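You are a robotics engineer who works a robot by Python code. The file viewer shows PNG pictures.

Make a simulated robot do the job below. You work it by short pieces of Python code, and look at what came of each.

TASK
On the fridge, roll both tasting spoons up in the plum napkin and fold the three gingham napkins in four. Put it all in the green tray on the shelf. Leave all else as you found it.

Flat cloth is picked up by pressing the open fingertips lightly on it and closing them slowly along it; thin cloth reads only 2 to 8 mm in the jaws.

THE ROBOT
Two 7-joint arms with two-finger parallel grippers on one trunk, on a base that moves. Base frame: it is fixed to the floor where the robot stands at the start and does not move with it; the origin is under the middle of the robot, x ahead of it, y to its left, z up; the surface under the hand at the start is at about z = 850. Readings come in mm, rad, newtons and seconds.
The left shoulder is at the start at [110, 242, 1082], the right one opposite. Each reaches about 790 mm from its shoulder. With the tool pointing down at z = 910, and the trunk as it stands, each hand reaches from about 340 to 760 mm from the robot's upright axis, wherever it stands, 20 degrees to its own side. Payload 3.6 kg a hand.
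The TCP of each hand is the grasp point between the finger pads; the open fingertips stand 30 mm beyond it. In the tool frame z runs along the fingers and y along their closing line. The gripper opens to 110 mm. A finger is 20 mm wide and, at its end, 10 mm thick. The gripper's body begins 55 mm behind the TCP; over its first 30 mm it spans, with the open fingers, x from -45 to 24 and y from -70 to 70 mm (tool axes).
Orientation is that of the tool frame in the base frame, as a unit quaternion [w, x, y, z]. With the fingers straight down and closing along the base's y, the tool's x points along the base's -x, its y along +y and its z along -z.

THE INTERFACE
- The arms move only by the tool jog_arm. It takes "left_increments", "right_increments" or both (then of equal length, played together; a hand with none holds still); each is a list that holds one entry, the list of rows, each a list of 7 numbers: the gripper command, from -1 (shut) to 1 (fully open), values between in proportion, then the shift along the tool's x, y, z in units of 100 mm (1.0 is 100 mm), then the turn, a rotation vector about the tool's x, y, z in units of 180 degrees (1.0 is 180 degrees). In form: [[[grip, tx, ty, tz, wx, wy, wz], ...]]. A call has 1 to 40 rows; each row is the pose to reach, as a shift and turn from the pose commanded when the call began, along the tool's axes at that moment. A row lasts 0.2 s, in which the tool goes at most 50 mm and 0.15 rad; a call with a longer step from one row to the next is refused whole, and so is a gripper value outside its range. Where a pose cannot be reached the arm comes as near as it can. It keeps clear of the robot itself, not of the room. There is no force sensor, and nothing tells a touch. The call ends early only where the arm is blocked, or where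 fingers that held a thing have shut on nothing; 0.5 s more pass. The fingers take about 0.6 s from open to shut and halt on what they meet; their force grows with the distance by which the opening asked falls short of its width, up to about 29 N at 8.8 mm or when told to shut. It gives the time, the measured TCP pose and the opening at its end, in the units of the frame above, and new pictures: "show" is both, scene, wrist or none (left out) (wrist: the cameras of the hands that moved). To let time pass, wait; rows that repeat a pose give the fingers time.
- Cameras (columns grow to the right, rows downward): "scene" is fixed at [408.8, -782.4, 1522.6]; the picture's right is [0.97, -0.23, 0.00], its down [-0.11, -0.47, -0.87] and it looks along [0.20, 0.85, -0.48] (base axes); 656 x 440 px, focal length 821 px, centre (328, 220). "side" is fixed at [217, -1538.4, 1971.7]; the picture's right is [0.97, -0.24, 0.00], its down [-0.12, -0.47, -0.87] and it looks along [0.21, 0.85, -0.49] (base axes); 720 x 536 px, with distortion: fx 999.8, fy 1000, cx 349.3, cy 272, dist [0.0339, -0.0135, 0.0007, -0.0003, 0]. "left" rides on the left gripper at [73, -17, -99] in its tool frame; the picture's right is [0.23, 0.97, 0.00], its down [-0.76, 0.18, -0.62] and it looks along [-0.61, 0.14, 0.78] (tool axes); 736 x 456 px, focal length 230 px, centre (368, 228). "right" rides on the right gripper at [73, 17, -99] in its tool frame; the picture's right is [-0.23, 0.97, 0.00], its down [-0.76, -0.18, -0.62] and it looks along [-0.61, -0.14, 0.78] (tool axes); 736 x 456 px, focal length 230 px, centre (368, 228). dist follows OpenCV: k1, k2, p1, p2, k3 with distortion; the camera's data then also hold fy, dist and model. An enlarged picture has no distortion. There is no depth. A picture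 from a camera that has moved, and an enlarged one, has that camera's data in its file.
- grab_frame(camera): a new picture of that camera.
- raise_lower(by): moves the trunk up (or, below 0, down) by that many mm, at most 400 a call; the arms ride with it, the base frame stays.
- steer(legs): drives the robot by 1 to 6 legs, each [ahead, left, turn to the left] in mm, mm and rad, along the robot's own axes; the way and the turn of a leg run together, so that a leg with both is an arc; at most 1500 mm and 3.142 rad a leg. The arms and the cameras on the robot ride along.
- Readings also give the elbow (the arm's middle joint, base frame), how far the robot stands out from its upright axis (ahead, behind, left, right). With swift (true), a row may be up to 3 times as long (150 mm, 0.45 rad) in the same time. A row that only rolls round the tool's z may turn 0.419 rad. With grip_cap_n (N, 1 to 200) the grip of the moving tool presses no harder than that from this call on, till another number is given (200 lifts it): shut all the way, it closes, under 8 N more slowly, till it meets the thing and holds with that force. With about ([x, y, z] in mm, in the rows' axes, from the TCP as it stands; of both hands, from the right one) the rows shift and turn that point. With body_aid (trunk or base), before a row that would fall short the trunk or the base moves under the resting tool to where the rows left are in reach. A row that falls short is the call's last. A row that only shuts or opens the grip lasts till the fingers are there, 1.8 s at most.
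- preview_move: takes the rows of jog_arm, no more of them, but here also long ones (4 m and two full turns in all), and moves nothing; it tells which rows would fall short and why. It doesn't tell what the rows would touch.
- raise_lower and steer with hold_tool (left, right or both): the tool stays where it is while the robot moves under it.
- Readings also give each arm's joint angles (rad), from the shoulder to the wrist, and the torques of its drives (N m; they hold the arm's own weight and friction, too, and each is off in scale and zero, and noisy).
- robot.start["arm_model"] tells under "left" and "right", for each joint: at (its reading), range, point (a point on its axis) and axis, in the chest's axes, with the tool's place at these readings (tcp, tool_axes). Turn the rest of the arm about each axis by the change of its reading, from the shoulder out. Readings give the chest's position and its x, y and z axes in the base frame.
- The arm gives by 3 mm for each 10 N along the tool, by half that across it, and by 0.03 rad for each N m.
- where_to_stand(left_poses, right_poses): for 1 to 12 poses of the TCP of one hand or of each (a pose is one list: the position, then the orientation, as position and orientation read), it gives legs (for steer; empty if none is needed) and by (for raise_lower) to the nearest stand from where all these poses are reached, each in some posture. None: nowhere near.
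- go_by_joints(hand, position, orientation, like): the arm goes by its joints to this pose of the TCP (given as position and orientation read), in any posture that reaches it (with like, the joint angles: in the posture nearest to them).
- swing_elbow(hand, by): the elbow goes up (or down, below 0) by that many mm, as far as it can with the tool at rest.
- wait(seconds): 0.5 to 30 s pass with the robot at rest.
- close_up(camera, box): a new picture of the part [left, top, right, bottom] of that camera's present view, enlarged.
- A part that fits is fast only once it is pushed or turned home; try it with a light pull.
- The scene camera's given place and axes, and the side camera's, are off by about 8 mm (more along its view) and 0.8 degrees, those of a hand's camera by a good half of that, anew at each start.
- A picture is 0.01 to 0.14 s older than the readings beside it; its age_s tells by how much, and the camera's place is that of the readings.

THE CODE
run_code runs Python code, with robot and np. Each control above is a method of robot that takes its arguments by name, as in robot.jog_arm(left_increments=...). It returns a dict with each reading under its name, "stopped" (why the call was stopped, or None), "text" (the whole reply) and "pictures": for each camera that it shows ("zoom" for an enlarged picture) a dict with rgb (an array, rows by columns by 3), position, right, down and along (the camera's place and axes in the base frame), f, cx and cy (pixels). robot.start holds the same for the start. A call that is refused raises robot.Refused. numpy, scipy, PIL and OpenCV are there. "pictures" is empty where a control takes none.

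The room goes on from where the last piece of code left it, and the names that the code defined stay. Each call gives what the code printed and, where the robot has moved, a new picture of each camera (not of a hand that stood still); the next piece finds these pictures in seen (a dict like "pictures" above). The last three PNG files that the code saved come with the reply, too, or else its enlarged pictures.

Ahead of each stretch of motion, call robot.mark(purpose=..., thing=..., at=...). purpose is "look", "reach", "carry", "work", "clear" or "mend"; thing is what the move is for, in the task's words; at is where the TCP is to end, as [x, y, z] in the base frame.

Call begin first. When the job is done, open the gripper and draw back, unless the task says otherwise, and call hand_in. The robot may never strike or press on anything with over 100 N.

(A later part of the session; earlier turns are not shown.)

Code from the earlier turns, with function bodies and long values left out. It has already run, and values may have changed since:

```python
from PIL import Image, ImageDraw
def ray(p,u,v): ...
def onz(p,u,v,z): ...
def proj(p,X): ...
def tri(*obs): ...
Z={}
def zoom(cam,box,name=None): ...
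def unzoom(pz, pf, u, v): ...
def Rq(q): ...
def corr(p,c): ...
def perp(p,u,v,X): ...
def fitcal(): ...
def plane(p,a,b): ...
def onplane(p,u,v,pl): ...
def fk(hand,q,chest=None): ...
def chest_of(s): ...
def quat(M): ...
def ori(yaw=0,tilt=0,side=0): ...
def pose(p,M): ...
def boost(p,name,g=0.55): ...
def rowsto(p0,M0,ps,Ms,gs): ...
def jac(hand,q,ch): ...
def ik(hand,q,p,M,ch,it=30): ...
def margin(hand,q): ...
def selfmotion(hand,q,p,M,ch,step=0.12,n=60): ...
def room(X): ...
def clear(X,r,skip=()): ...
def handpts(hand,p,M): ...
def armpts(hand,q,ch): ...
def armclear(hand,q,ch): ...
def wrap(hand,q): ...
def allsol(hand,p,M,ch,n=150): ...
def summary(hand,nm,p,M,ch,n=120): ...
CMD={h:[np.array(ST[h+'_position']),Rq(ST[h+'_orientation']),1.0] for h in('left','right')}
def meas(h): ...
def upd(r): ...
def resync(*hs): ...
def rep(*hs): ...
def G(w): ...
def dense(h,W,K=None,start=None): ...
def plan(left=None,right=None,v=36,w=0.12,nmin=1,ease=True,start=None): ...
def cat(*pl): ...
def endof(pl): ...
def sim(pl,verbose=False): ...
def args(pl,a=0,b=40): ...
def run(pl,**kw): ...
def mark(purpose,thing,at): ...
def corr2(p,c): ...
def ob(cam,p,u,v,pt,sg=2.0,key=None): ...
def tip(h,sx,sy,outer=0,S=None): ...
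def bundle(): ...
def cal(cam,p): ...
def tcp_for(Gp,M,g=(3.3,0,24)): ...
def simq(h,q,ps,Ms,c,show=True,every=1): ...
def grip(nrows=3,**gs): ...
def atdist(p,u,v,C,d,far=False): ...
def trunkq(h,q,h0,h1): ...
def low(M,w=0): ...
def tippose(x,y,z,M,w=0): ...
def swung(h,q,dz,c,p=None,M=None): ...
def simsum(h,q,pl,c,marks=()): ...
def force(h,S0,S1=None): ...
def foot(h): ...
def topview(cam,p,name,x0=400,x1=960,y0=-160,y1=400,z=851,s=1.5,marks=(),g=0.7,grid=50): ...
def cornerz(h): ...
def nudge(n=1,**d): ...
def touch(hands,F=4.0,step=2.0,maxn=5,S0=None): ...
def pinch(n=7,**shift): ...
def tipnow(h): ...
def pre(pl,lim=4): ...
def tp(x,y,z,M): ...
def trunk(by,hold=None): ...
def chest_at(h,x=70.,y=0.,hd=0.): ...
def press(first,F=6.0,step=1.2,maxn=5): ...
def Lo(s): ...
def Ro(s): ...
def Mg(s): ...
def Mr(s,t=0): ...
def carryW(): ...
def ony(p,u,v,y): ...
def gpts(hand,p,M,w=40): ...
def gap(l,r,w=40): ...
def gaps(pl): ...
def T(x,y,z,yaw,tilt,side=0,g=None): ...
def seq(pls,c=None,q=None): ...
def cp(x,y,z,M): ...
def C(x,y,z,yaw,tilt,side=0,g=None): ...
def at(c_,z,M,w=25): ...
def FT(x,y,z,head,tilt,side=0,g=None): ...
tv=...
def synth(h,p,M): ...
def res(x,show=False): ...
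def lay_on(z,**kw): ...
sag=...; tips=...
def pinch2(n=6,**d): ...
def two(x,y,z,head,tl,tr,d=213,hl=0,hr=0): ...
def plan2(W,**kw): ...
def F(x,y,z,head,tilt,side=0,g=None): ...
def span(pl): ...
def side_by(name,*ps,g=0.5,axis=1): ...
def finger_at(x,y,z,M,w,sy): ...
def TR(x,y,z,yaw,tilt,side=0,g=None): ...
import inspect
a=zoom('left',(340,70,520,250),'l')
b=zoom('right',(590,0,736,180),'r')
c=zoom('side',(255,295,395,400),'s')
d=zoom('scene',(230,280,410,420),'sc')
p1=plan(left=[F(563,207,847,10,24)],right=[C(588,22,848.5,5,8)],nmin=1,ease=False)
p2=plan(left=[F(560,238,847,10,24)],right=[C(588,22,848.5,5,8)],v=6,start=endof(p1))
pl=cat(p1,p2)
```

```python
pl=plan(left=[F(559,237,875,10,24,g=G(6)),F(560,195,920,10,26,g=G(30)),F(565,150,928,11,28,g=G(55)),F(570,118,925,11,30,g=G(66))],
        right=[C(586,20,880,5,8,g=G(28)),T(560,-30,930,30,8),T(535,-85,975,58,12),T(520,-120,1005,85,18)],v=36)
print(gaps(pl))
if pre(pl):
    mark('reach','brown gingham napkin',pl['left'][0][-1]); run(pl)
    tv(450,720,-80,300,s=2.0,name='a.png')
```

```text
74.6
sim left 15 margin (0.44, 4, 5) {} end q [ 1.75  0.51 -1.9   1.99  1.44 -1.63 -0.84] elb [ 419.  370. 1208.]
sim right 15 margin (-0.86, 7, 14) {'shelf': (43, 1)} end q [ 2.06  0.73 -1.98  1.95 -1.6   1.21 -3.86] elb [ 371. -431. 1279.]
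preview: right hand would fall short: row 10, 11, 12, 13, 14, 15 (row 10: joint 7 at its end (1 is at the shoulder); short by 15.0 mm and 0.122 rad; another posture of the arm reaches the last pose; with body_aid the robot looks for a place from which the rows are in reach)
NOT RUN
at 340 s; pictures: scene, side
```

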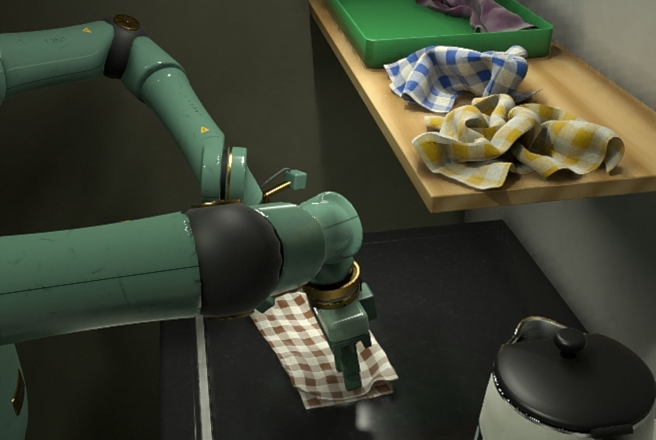

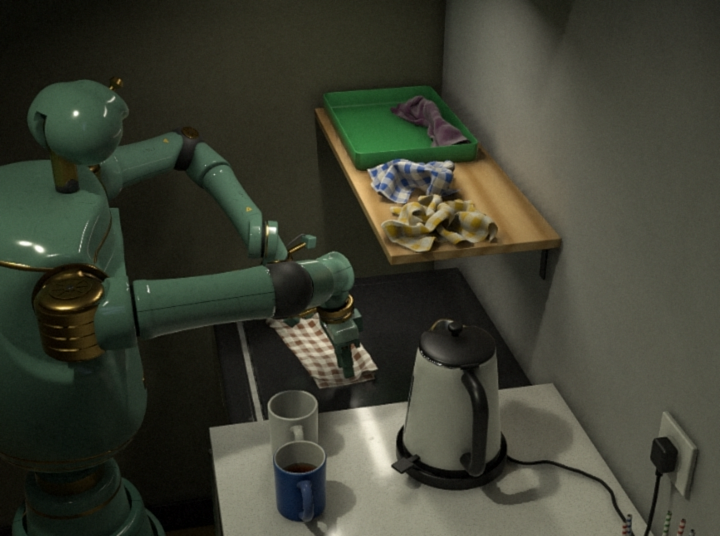

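```python
pl=plan(left=[F(559,237,875,10,24,g=G(6)),F(560,195,920,10,26,g=G(30)),F(565,150,928,11,28,g=G(55)),F(570,118,925,11,30,g=G(66))],
        right=[C(586,20,880,5,8,g=G(28)),T(565,-25,930,5,8),T(545,-75,970,5,8),T(530,-110,990,5,8)],v=36)
print(gaps(pl))
if pre(pl):
    mark('reach','brown gingham napkin',pl['left'][0][-1]); run(pl)
    tv(450,720,-80,300,s=2.0,name='a.png')
```

```text
74.6
sim left 8 margin (0.44, 4, 3) {} end q [ 1.75  0.51 -1.9   1.99  1.44 -1.63 -0.84] elb [ 419.  370. 1207.]
sim right 8 margin (0.4, 2, 0) {'shelf': (43, 1)} end q [ 2.11  0.49 -2.05  1.94 -1.84  1.37 -2.25] elb [ 402. -367. 1304.]
left p [563.9 115.8 953.9] err [ 0.1 -1.  -2.1] rot 0.006 w 66.3 q [ 1.75  0.5  -1.91  2.    1.44 -1.64 -0.82] elb [ 421.  368. 1207.] ('shelf', 80)
right p [ 526.3 -110.5 1018. ] err [ 0.5 -0.1 -1.7] rot 0.006 w 28.1 q [ 2.12  0.49 -2.05  1.95 -1.85  1.36 -2.24] elb [ 403. -367. 1305.] ('shelf', 75)
t 342.0 chest [115.1, 0.3, 1204.7] base [70.2, -1.0, 0.0]
at 342 s; pictures: scene, right, left, side, a.png
```

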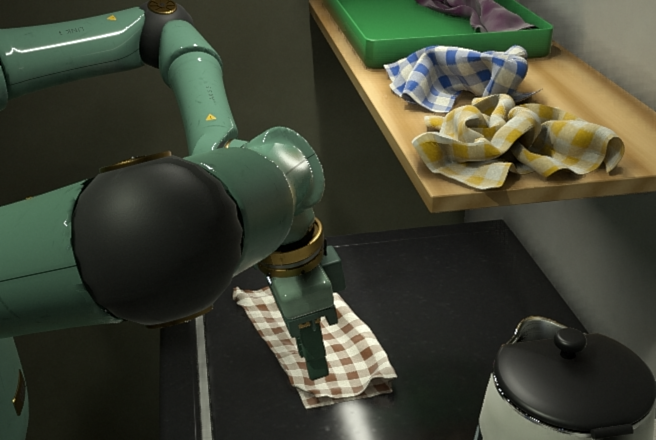

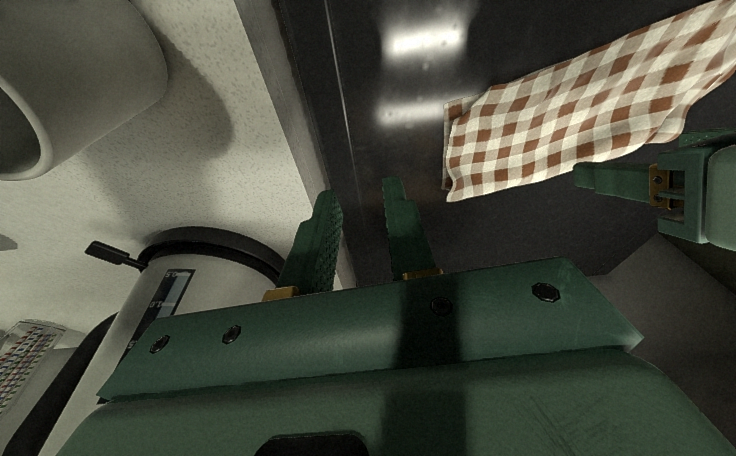

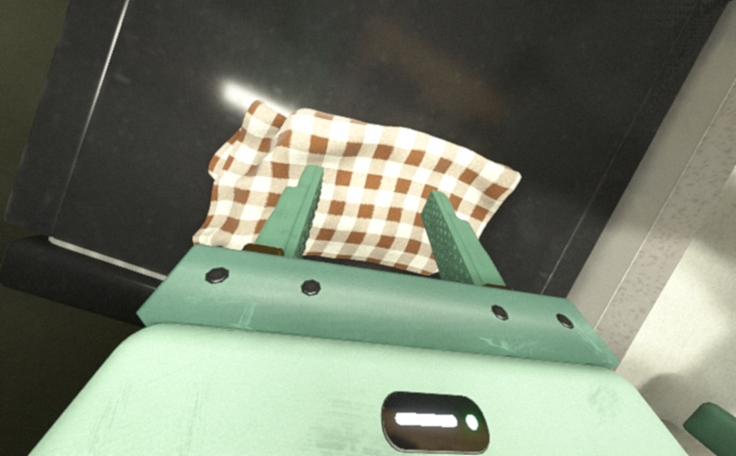

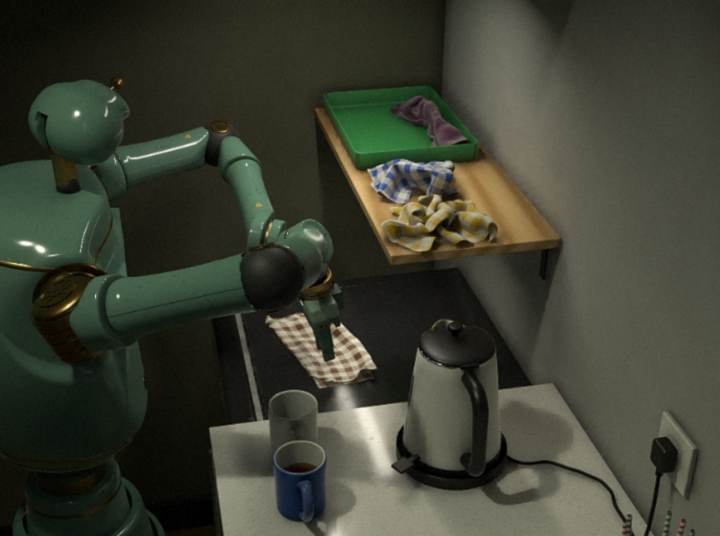

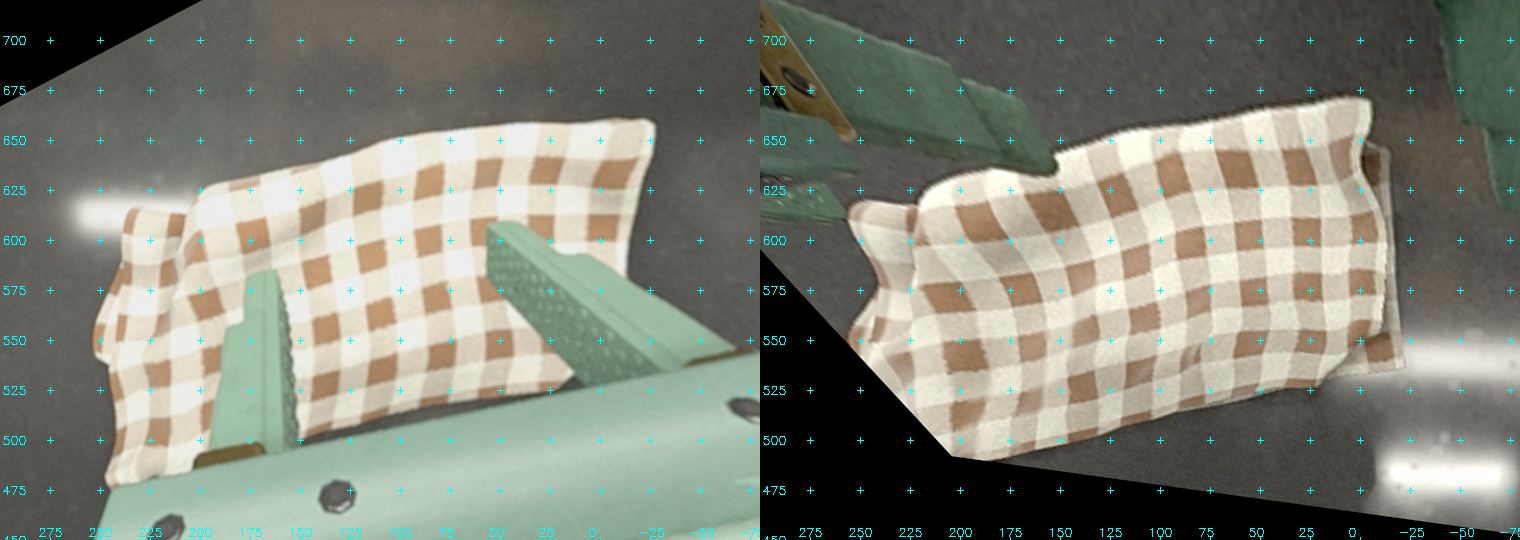

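```python
pl=plan(left=[F(573,115,870,11,30,g=G(64)),F(574,114,851,11,30,g=G(64))],v=26)
if pre(pl):
    mark('reach','brown gingham napkin',pl['left'][0][-1]); run(pl); sag()
    print(low(CMD['left'][1],64))
    pinch2(8,left=(-4,[0,0,0])); sag()
    tv(450,720,-80,300,s=2.0,name='a.png'); tips('b.png',cams=('left',))
```

```text
sim left 5 margin (0.53, 4, 0) {} end q [ 1.59  0.46 -1.96  1.88  1.24 -1.54 -0.84] elb [ 423.  356. 1160.]
left p [568.  112.2 879.8] err [ 0.2 -0.6 -2.2] rot 0.004 w 63.4 q [ 1.59  0.46 -1.96  1.87  1.24 -1.54 -0.83] elb [ 423.  355. 1158.] ('fridge', 60)
t 343.3 chest [115.1, 0.2, 1204.7] base [70.3, -1.0, 0.0]
left cmd 851.0 meas 848.8
right cmd 988.6 meas 986.5
-30.980762113533167
left p [568.4 111.7 878.2] err [ 0.6 -1.1  0.2] rot 0.012 w 2.6 q [ 1.58  0.46 -1.96  1.87  1.22 -1.54 -0.82] elb [ 423.  355. 1156.] ('fridge', 58)
t 351.3 chest [114.6, 0.0, 1204.7] base [70.3, -1.0, 0.0]
left cmd 847.0 meas 847.3
right cmd 988.6 meas 986.6
at 351 s; pictures: scene, left, side, a.png, b.png
```

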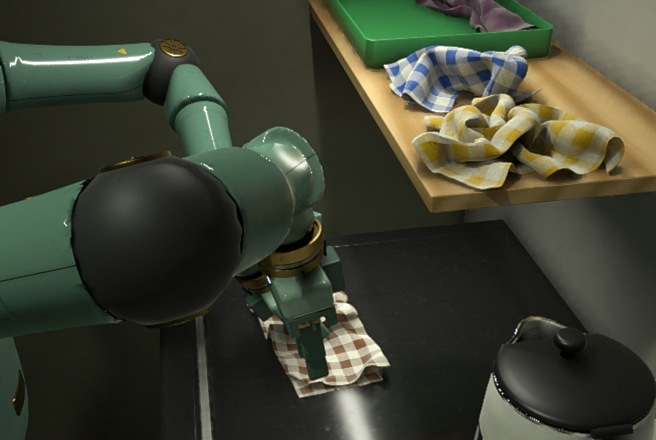

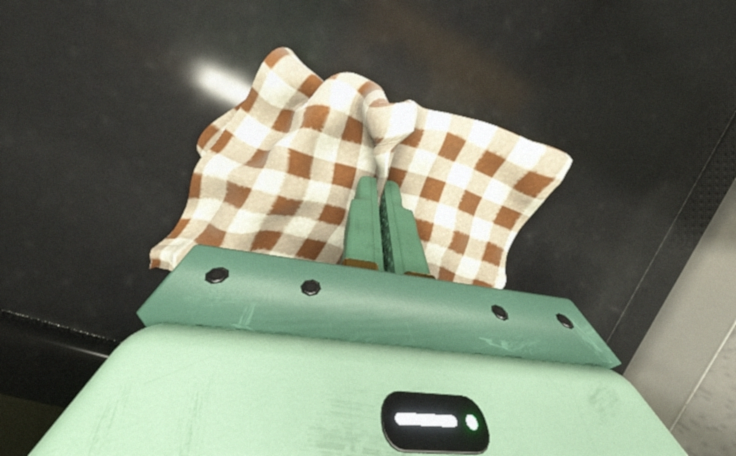

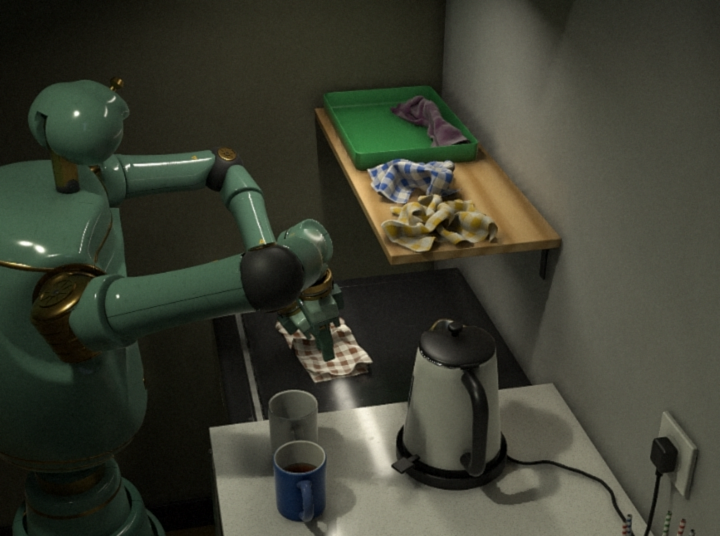

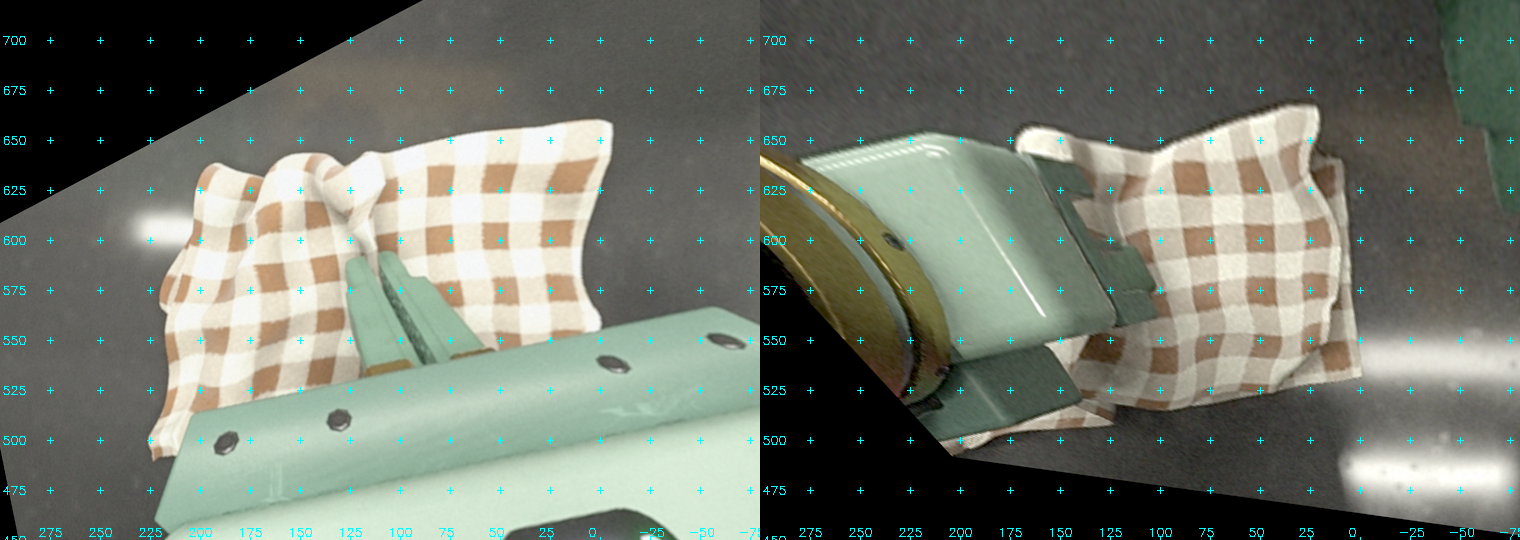

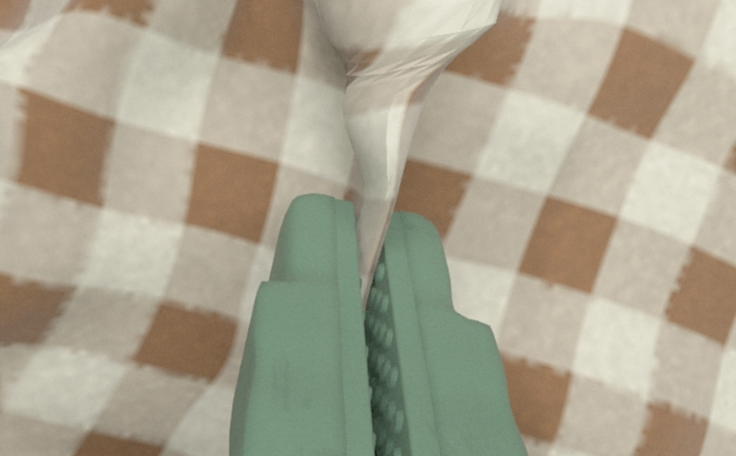

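```python
pl=plan(left=[F(574,114,880,11,30),F(573,116,925,9,30),F(572,122,970,5,30),F(572,135,1008,2,30)],
        right=[T(505,-160,1050,-40,2),T(495,-195,1095,-90,-5),T(500,-210,1130,-135,-20),FT(520,-205,1150,8,40)],v=30,w=0.14)
print(gaps(pl))
p2=plan(left=[F(574,125,985,2,30),F(576,95,955,2,30,5),F(578,50,905,2,30,12),F(580,10,870,2,30,20),F(580,-10,852,2,30,25)],v=25,start=endof(pl))
print(ori(2-180,-30,25)[:,2])
q=seq([pl,p2]); print(gap((p2['left'][0][-1],p2['left'][1][-1]),(pl['right'][0][-1],pl['right'][1][-1])) if 0 else '')
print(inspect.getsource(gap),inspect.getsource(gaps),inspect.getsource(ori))
pre(pl)
```

```text
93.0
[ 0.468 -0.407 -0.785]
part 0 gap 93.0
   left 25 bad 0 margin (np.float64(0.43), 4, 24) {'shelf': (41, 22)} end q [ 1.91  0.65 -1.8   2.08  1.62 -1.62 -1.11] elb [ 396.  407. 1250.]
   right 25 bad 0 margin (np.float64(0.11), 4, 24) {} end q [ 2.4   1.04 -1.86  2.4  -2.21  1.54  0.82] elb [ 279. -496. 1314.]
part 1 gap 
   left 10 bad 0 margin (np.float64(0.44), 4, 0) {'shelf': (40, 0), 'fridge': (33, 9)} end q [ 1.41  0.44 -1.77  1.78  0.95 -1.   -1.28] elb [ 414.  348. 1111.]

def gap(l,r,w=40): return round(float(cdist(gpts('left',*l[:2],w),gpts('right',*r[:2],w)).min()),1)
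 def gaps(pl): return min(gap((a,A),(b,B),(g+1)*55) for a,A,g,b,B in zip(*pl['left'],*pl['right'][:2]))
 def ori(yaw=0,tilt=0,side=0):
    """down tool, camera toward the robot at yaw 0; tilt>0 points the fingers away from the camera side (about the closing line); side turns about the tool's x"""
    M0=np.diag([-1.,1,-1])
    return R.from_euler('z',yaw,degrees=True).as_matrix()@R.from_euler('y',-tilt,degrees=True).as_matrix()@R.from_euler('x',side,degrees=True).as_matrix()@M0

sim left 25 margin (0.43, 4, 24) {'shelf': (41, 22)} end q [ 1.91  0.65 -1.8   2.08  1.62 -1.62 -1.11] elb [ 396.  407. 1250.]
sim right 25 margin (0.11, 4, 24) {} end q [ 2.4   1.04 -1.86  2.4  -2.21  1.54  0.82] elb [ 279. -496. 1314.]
at 351 s; pictures: scene, side
```

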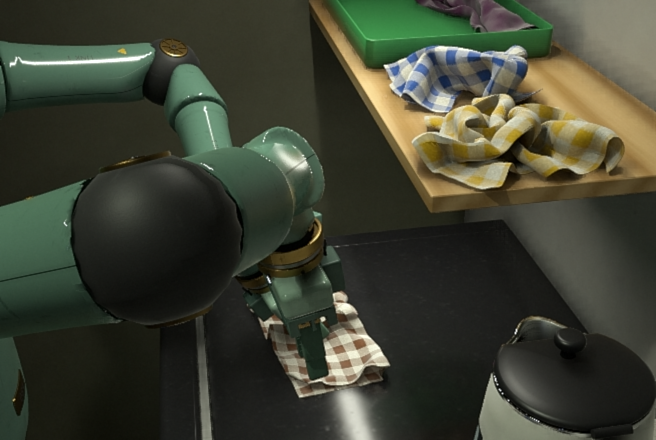

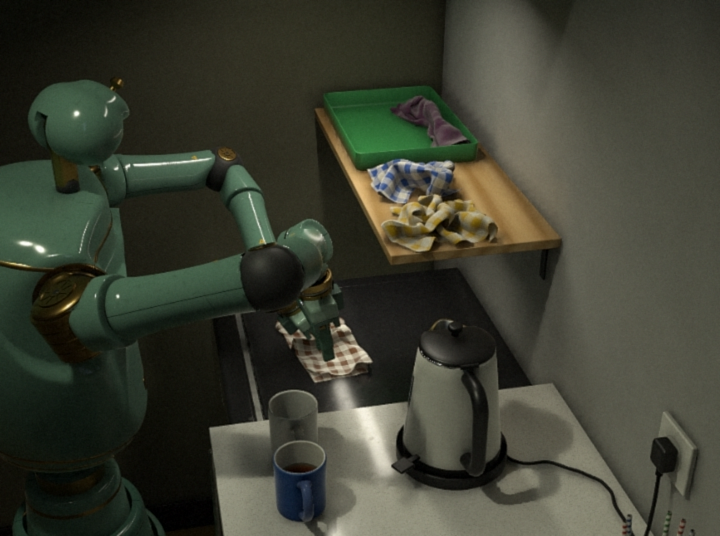

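```python
pl=plan(left=[F(574,114,880,11,30),F(573,116,925,9,30),F(572,122,970,5,30),F(572,135,1008,2,30)],
        right=[T(510,-160,1050,-40,2),T(510,-195,1095,-90,-5),T(520,-210,1130,-135,-18),FT(545,-215,1160,8,34)],v=30,w=0.14)
if pre(pl):
    mark('work','brown gingham napkin',pl['left'][0][-1]); run(pl)
    c=zoom('side',(255,240,415,400),'s'); d=zoom('scene',(200,220,420,420),'sc')
    side_by('b.png',c,d)
```

```text
sim left 25 margin (0.43, 4, 24) {'shelf': (41, 22)} end q [ 1.91  0.65 -1.8   2.08  1.62 -1.62 -1.11] elb [ 396.  407. 1250.]
sim right 25 margin (0.3, 4, 24) {} end q [ 2.41  0.99 -1.87  2.21 -2.06  1.55  0.64] elb [ 287. -487. 1322.]
left p [ 565.4  133.8 1036.7] err [-0.3 -1.  -2.3] rot 0.011 w 2.6 q [ 1.9   0.65 -1.8   2.09  1.6  -1.63 -1.09] elb [ 397.  407. 1248.] ('shelf', 43)
right p [ 529.2 -217.5 1182.9] err [ 0.8 -0.2 -2. ] rot 0.003 w 28.1 q [ 2.36  1.   -1.81  2.22 -2.09  1.58  0.63] elb [ 291. -489. 1315.] ('kettle', 114)
t 356.9 chest [114.9, 0.1, 1204.9] base [70.3, -1.0, 0.0]
at 358 s; pictures: scene, right, left, side, b.png
```

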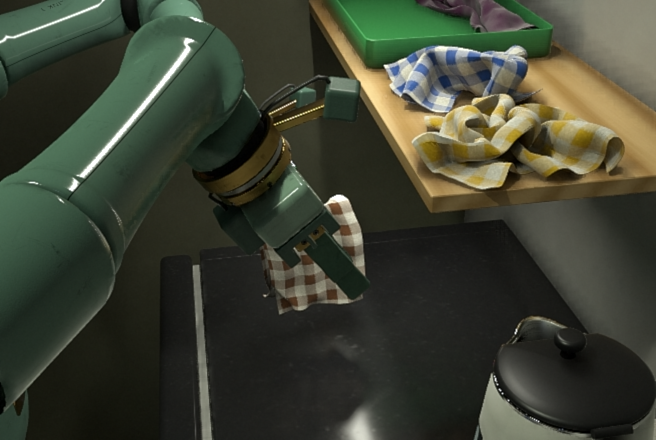

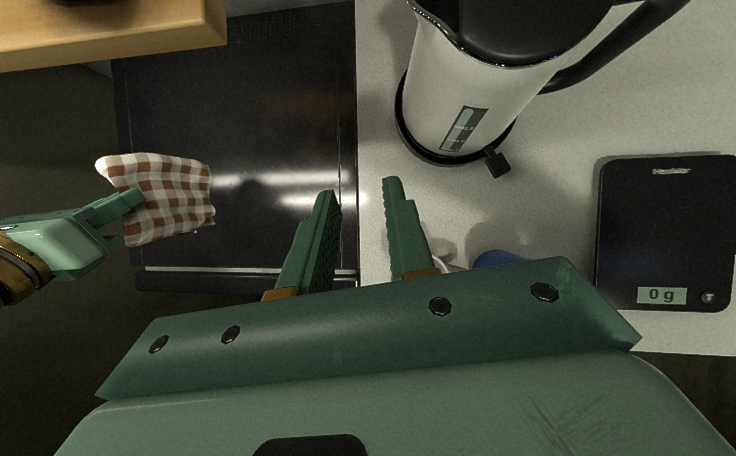

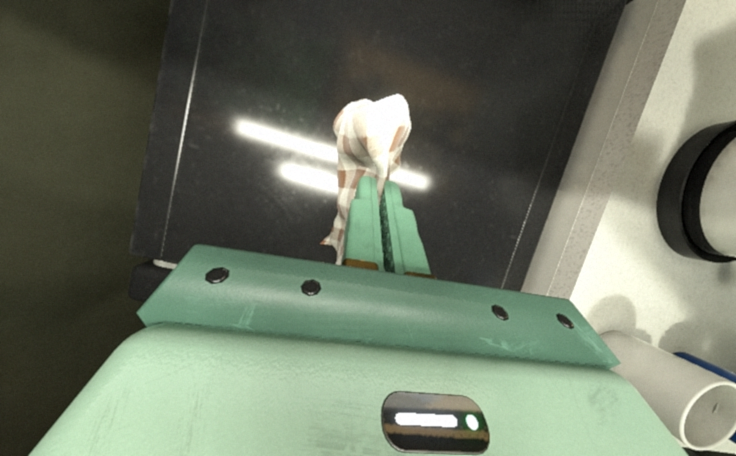

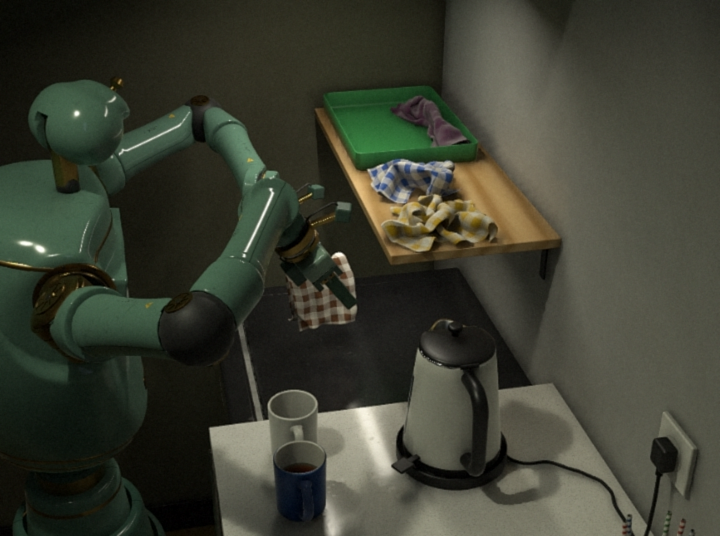

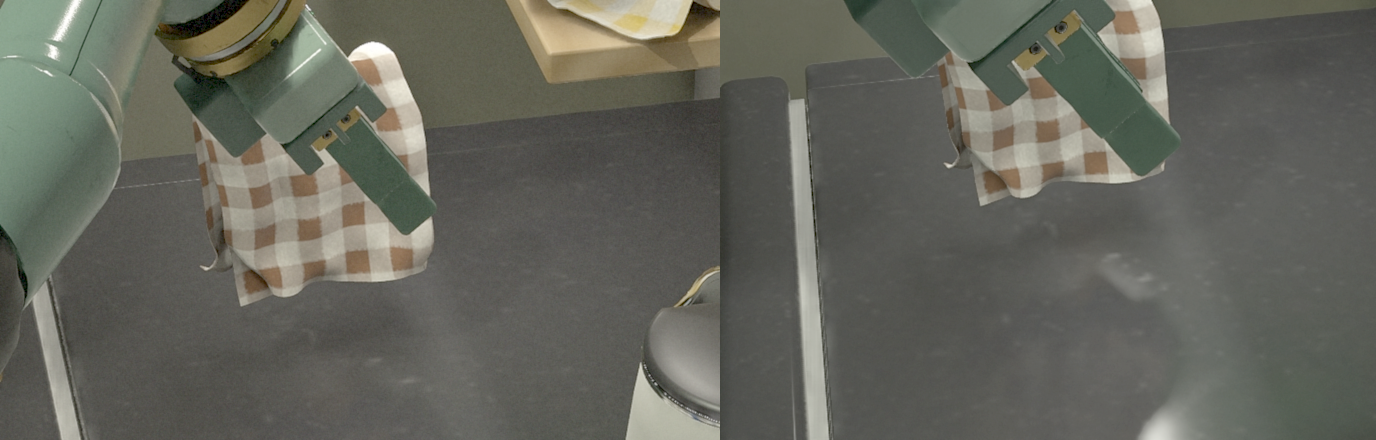

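```python
a=zoom('right',(70,130,250,260),'r'); b=zoom('left',(290,80,450,280),'l')
side_by('a.png',a,b)
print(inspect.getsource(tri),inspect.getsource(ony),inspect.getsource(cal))
```

```text
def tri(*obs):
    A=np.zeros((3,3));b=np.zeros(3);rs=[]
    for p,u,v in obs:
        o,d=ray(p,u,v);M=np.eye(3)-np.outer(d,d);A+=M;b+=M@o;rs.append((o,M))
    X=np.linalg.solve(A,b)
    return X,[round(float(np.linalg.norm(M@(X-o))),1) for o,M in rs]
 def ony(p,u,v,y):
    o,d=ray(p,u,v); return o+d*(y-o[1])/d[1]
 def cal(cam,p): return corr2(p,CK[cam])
at 358 s; pictures: a.png
```

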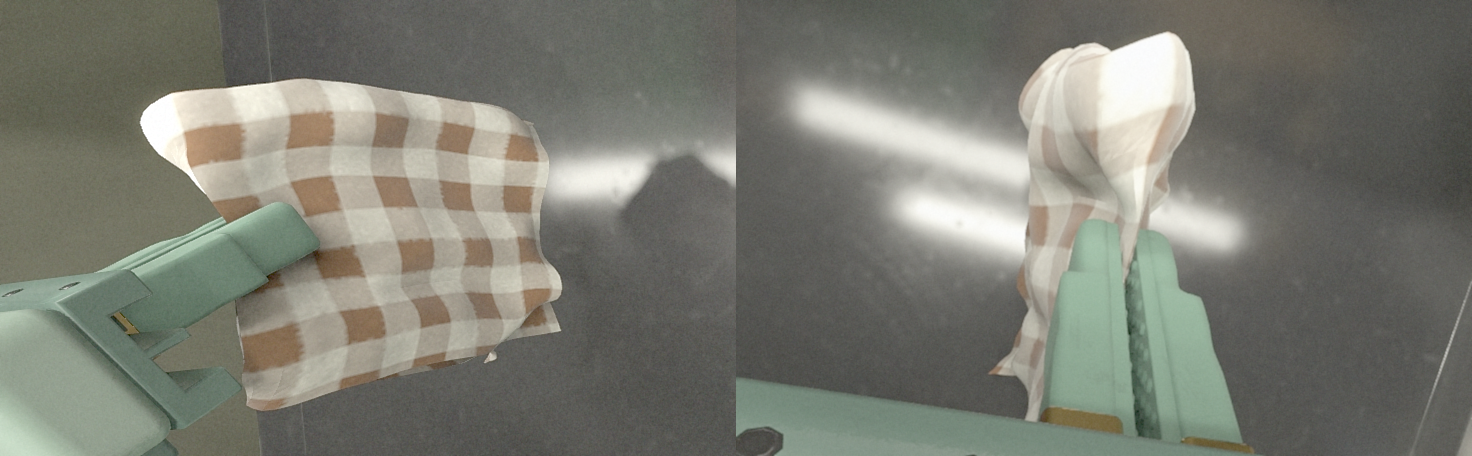

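```python
pr=cal('right',Z['r'])
for uv in[(560,330),(530,122),(142,120),(250,408),(318,248)]: print(ony(pr,*uv,128).round())
def FL(x,y,z,head,tilt,side=0,g=None,w=3):
    """as F, but z is that of the lowest point of the fingertips"""
    p,M,g=F(x,y,z,head,tilt,side,g); p=p.copy(); p[2]=z-low(M,w); return (p,M,g)
pl=plan(left=[F(573,125,985,2,30,-6),F(574,98,955,2,30,-12),F(576,60,918,2,30,-19),F(578,22,882,2,30,-25),FL(580,-5,858,2,30,-28),FL(580,-12,851,2,30,-28)],v=22)
print(min(gap((p,M),CMD['right']) for p,M in zip(*pl['left'][:2])))
if pre(pl):
    mark('work','brown gingham napkin',pl['left'][0][-1]); run(pl); sag()
    tv(450,720,-80,200,s=2.4,name='a.png')
    c=zoom('side',(255,270,415,400),'s'); d=zoom('scene',(220,270,420,430),'sc')
    side_by('b.png',c,d)
```

```text
[523. 128. 877.]
[640. 128. 883.]
[ 609.  128. 1053.]
[ 504.  128. 1033.]
[ 566.  128. 1001.]
90.0
sim left 12 margin (0.12, 2, 11) {'shelf': (40, 0), 'fridge': (32, 11), 'counter': (36, 11)} end q [ 1.59 -0.28 -2.07  1.13  1.79 -1.93 -0.82] elb [ 424.  131. 1157.]
left p [577.1 -27.1 882.1] err [ 1.2 -0.9 -1.5] rot 0.01 w 2.6 q [ 1.56 -0.26 -2.02  1.12  1.75 -1.98 -0.8 ] elb [ 424.  135. 1148.] ('fridge', 31)
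t 361.2 chest [115.0, -0.1, 1204.8] base [70.2, -1.0, 0.0]
left cmd 851.1 meas 849.6
right cmd 1154.4 meas 1152.1
at 361 s; pictures: scene, left, side, a.png, b.png
```

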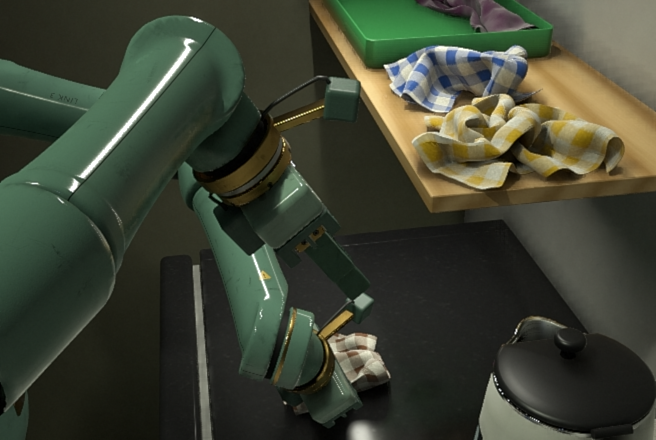

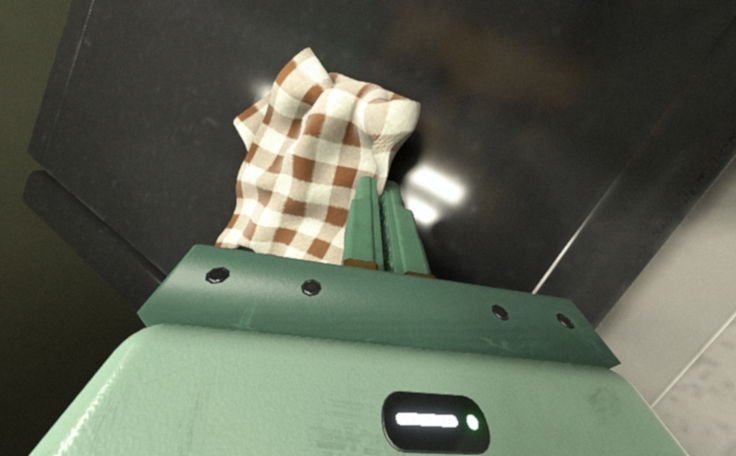

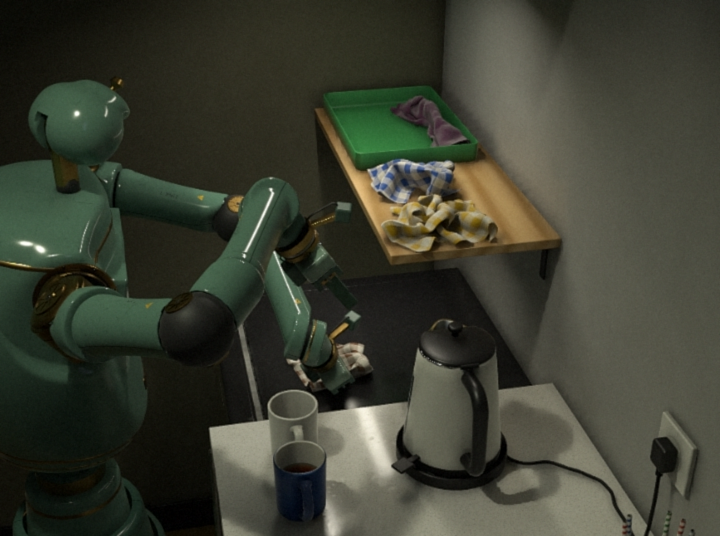

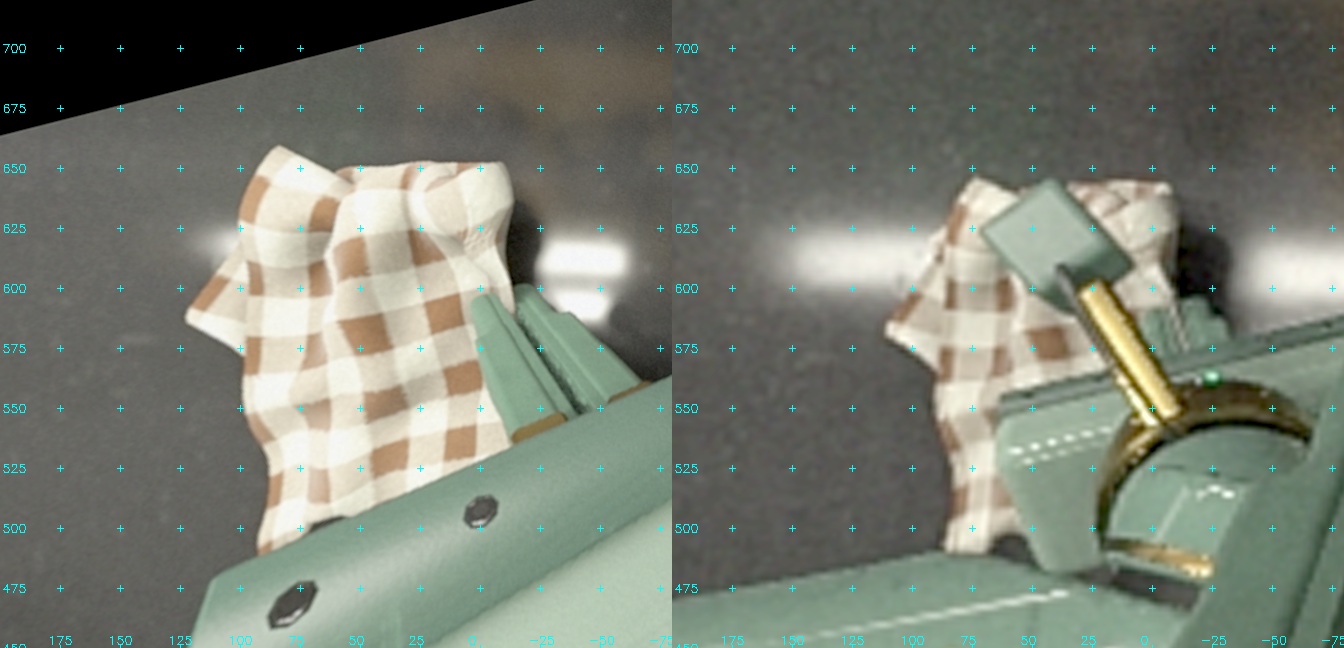

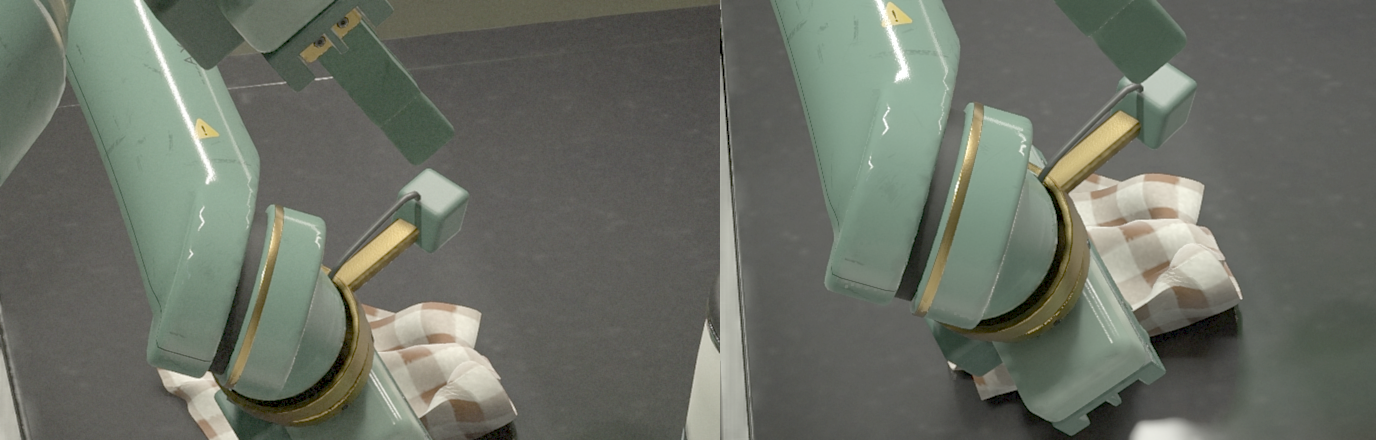

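```python
p1=plan(left=[FL(580,-14,852,2,30,-28,g=G(22),w=22)],nmin=3,ease=False)
p2=plan(left=[F(566,-28,885,2,30,-24,g=G(26)),F(562,-10,935,2,30,-8,g=G(30))],v=26,start=endof(p1))
pl=cat(p1,p2)
if pre(pl):
    mark('clear','brown gingham napkin',pl['left'][0][-1]); run(pl); sag()
    tv(450,720,-80,200,s=2.4,name='a.png')
    c=zoom('side',(275,310,395,410),'s'); d=zoom('scene',(260,310,420,430),'sc')
    side_by('b.png',c,d)
```

```text
sim left 9 margin (0.14, 2, 3) {'fridge': (34, 0), 'counter': (35, 3)} end q [ 1.74  0.07 -1.84  1.69  1.65 -1.83 -0.79] elb [ 447.  234. 1206.]
left p [557.  -14.3 963.4] err [ 1.   0.1 -2.3] rot 0.006 w 28.7 q [ 1.73  0.07 -1.84  1.69  1.64 -1.84 -0.78] elb [ 447.  235. 1203.] ('shelf', 72)
t 364.1 chest [114.9, 0.0, 1204.8] base [70.3, -1.0, 0.0]
left cmd 932.1 meas 929.8
right cmd 1154.4 meas 1152.3
at 364 s; pictures: scene, left, side, a.png, b.png
```

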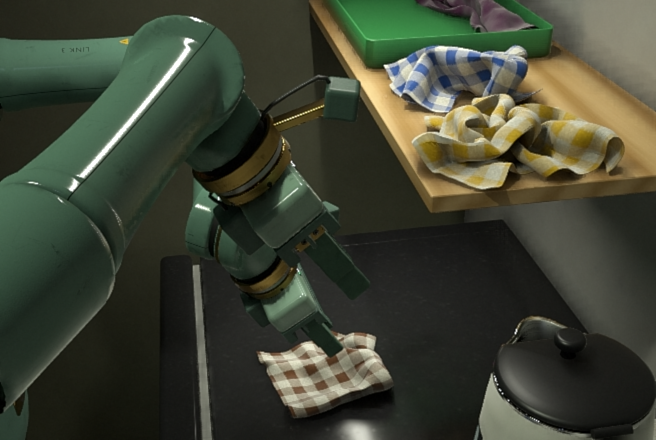

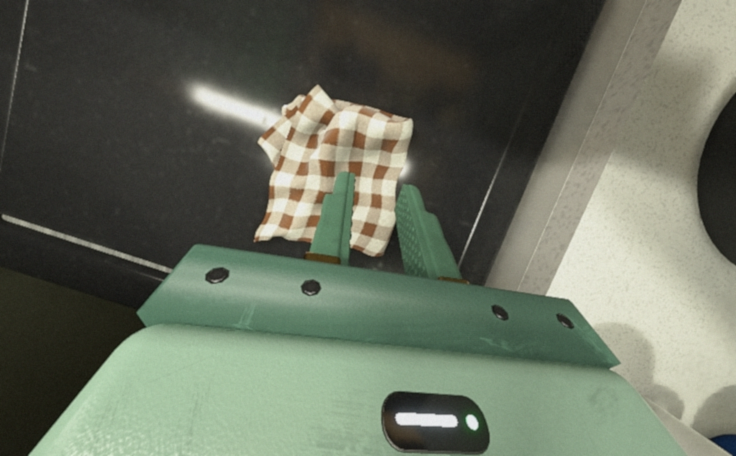

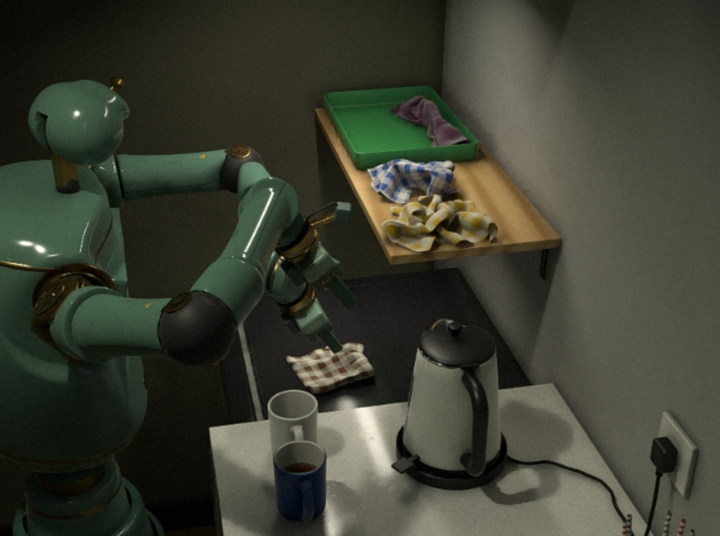

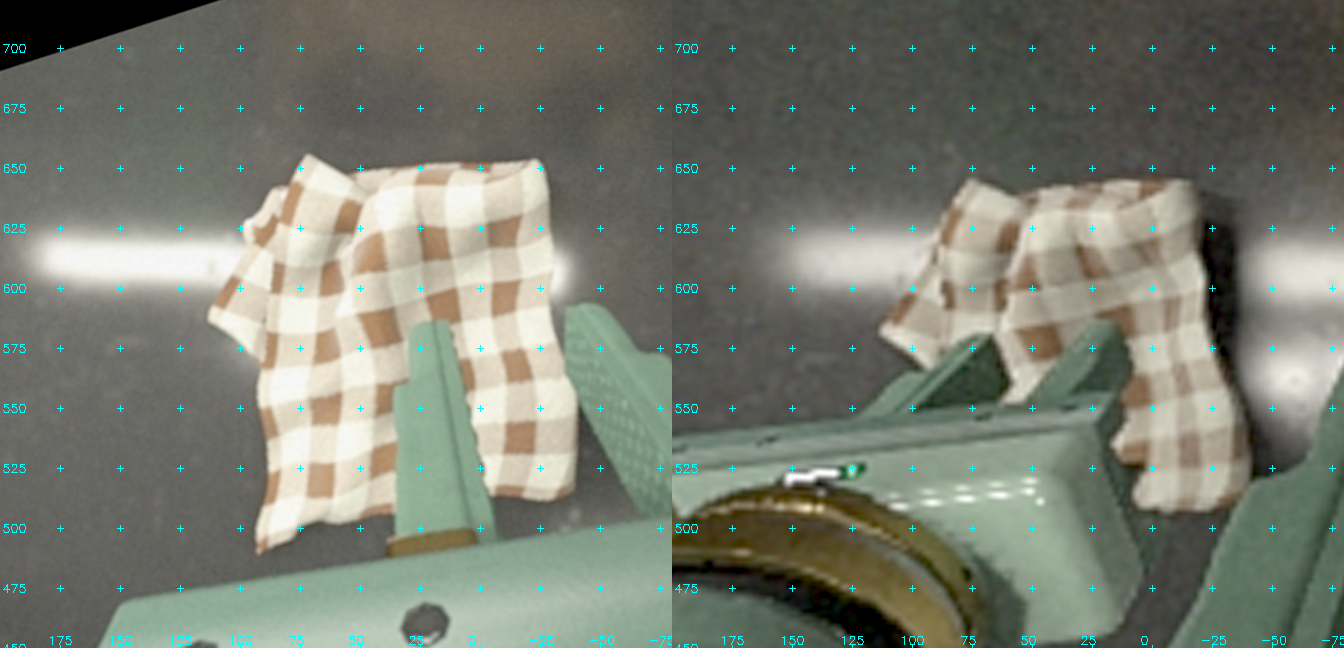

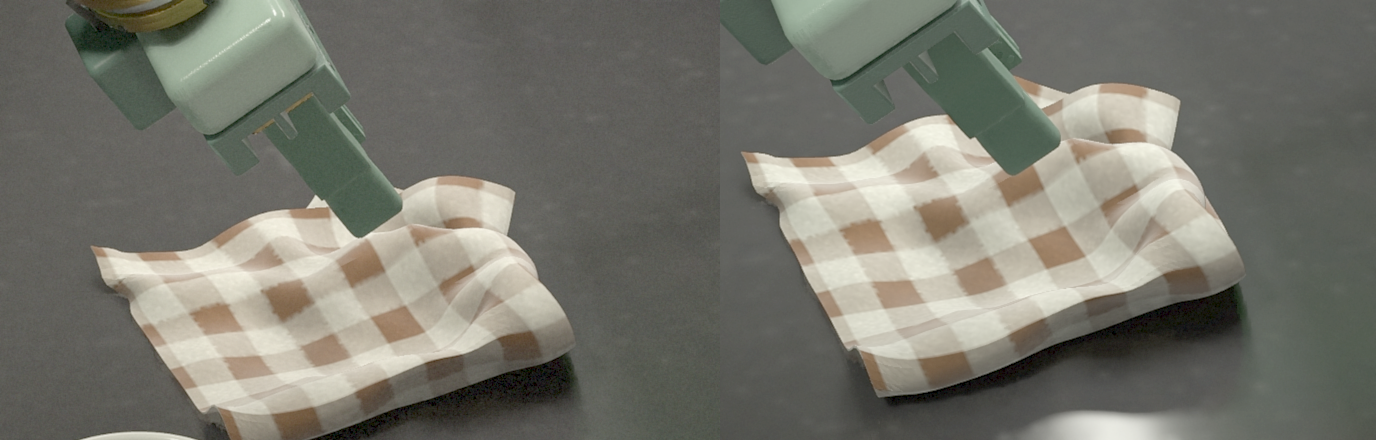

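```python
a=zoom('left',(230,70,440,270),'l'); b=zoom('left',(240,75,350,185),'l2')
side_by('a.png',a,b)
pl_=cal('left',Z['l']); ps=cal('scene',Z['sc'])
print(Z['l']['rgb'].shape,Z['sc']['rgb'].shape)
```

```text
(456, 736, 3) (440, 656, 3)
at 364 s; pictures: a.png
```

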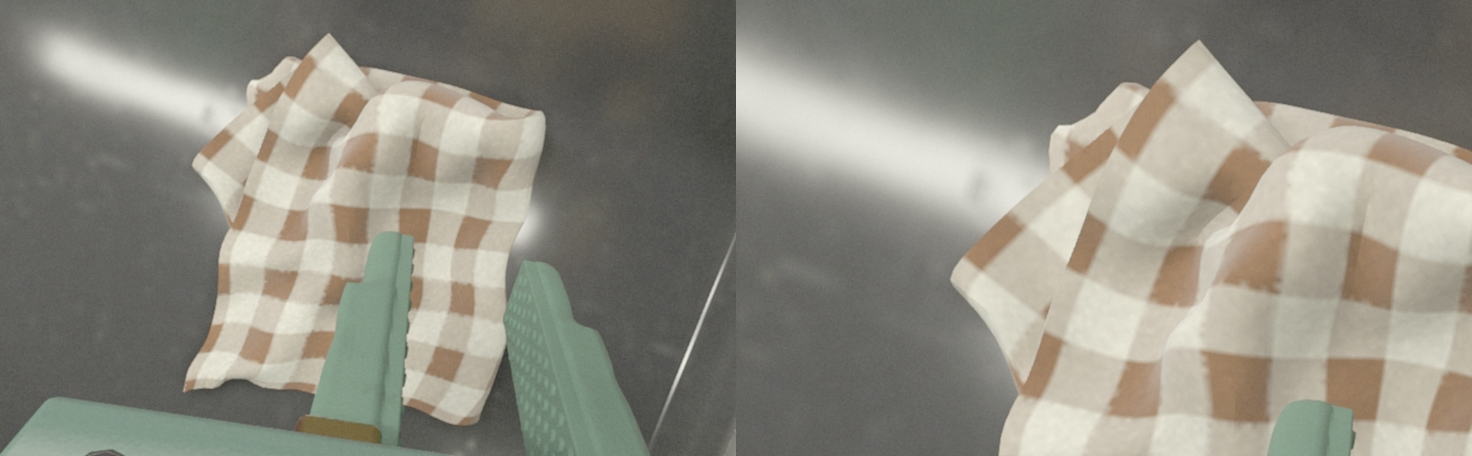

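```python
pl_=cal('left',Z['l']); ps=cal('scene',Z['sc'])
for n,a,b in[('E',(330,35),(460,100)),('C',(186,390),(22,153)),('Ctr',(543,118),(524,278)),('N',(470,424),(163,394))]:
    X,e=tri((pl_,*a),(ps,*b)); print(n,X.round(),e)
for sd in (30,40,48):
  for hd,tl in((0,30),(-20,35),(0,15)):
    pl=plan(left=[F(565,70,945,2,30,5),F(575,150,925,hd/2,tl,sd*.6),FL(585,175,880,hd,tl,sd,g=G(40),w=40)],v=36)
    print(sd,hd,tl,(pl['left'][0][-1]+pl['left'][1][-1]@[73,-17,-99]).round(),end=' '); seq([pl])
```

```text
E [647.  64. 872.] [0.1, 0.1]
C [493.  88. 859.] [0.1, 0.1]
Ctr [645. -23. 864.] [0.8, 0.8]
N [518. -37. 852.] [2.9, 2.9]
30 0 30 [ 605.  254. 1024.] part 0 gap 
   left 9 bad 0 margin (np.float64(0.43), 4, 4) {'wallL': (31, 8)} end q [ 1.42  1.02 -1.68  1.92  1.37 -0.67 -2.1 ] elb [ 314.  492. 1147.]
30 -20 35 [ 620.  246. 1024.] part 0 gap 
   left 11 bad 0 margin (np.float64(0.05), 7, 10) {'wallL': (30, 8)} end q [ 1.32  1.01 -1.54  1.76  1.92 -0.72 -2.95] elb [ 312.  490. 1131.]
30 0 15 [ 638.  254. 1016.] part 0 gap 
   left 9 bad 0 margin (np.float64(0.48), 4, 3) {} end q [ 1.4   0.93 -1.55  1.74  1.85 -0.98 -2.23] elb [ 335.  474. 1141.]
40 0 30 [ 613.  271. 1014.] part 0 gap 
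   left 10 bad 0 margin (np.float64(0.37), 7, 9) {'wallL': (26, 8)} end q [ 1.37  1.05 -1.65  1.83  1.8  -0.53 -2.63] elb [ 304.  498. 1142.]
40 -20 35 [ 634.  259. 1015.] part 0 gap 
   left 12 bad 0 margin (np.float64(-0.03), 7, 10) {'wallL': (28, 8)} end q [ 0.71  0.77 -0.62  1.61  2.01 -1.34 -2.99] elb [ 283.  446. 1018.]
40 0 15 [ 642.  271. 1005.] part 0 gap 
   left 10 bad 0 margin (np.float64(0.47), 7, 9) {'wallL': (42, 9)} end q [ 1.31  0.96 -1.47  1.67  2.09 -0.91 -2.54] elb [ 322.  481. 1128.]
48 0 30 [ 620.  282. 1005.] part 0 gap 
   left 11 bad 0 margin (np.float64(0.06), 7, 9) {'fridge': (44, 10), 'wallL': (24, 8)} end q [ 1.04  1.03 -1.24  1.73  2.08 -0.7  -2.94] elb [ 285.  495. 1096.]
48 -20 35 [ 646.  267. 1006.] part 0 gap 
   left 13 bad 0 margin (np.float64(-0.08), 7, 10) {'fridge': (40, 12), 'wallL': (28, 8)} end q [ 0.62  0.54 -0.29  1.47  2.09 -1.74 -2.97] elb [287. 395. 976.]
48 0 15 [646. 282. 994.] part 0 gap 
   left 11 bad 0 margin (np.float64(0.22), 7, 10) {'wallL': (40, 9)} end q [ 1.23  0.97 -1.4   1.6   2.31 -0.92 -2.78] elb [ 315.  482. 1115.]
at 364 s; pictures: none, as the robot has not moved
```

```python
pl=plan(left=[F(565,70,945,2,28,5),F(575,145,922,0,22,23),FL(588,168,876,0,18,38,g=G(40),w=40)],v=36)
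if pre(pl):
    mark('mend','brown gingham napkin',pl['left'][0][-1]); run(pl); sag()
    Image.fromarray(boost(zoom('left',(290,60,520,260),'l')['rgb']) if 0 else zoom('left',(290,60,520,260),'l')['rgb']).save('a.png')
    tv(450,720,-80,200,s=2.4,name='b.png')
```

```text
sim left 10 margin (0.49, 4, 4) {'wallL': (43, 8)} end q [ 1.34  0.95 -1.52  1.71  1.96 -0.84 -2.48] elb [ 325.  479. 1131.]
left p [590.4 185.8 917.5] err [ 0.2 -0.7 -1.6] rot 0.011 w 38.9 q [ 1.32  0.96 -1.52  1.72  1.94 -0.82 -2.47] elb [ 324.  480. 1129.] ('wallL', 43)
t 367.0 chest [114.9, 0.1, 1204.8] base [70.3, -1.0, 0.0]
left cmd 876.3 meas 874.7
right cmd 1154.4 meas 1152.3
at 367 s; pictures: scene, left, side, a.png, b.png
```

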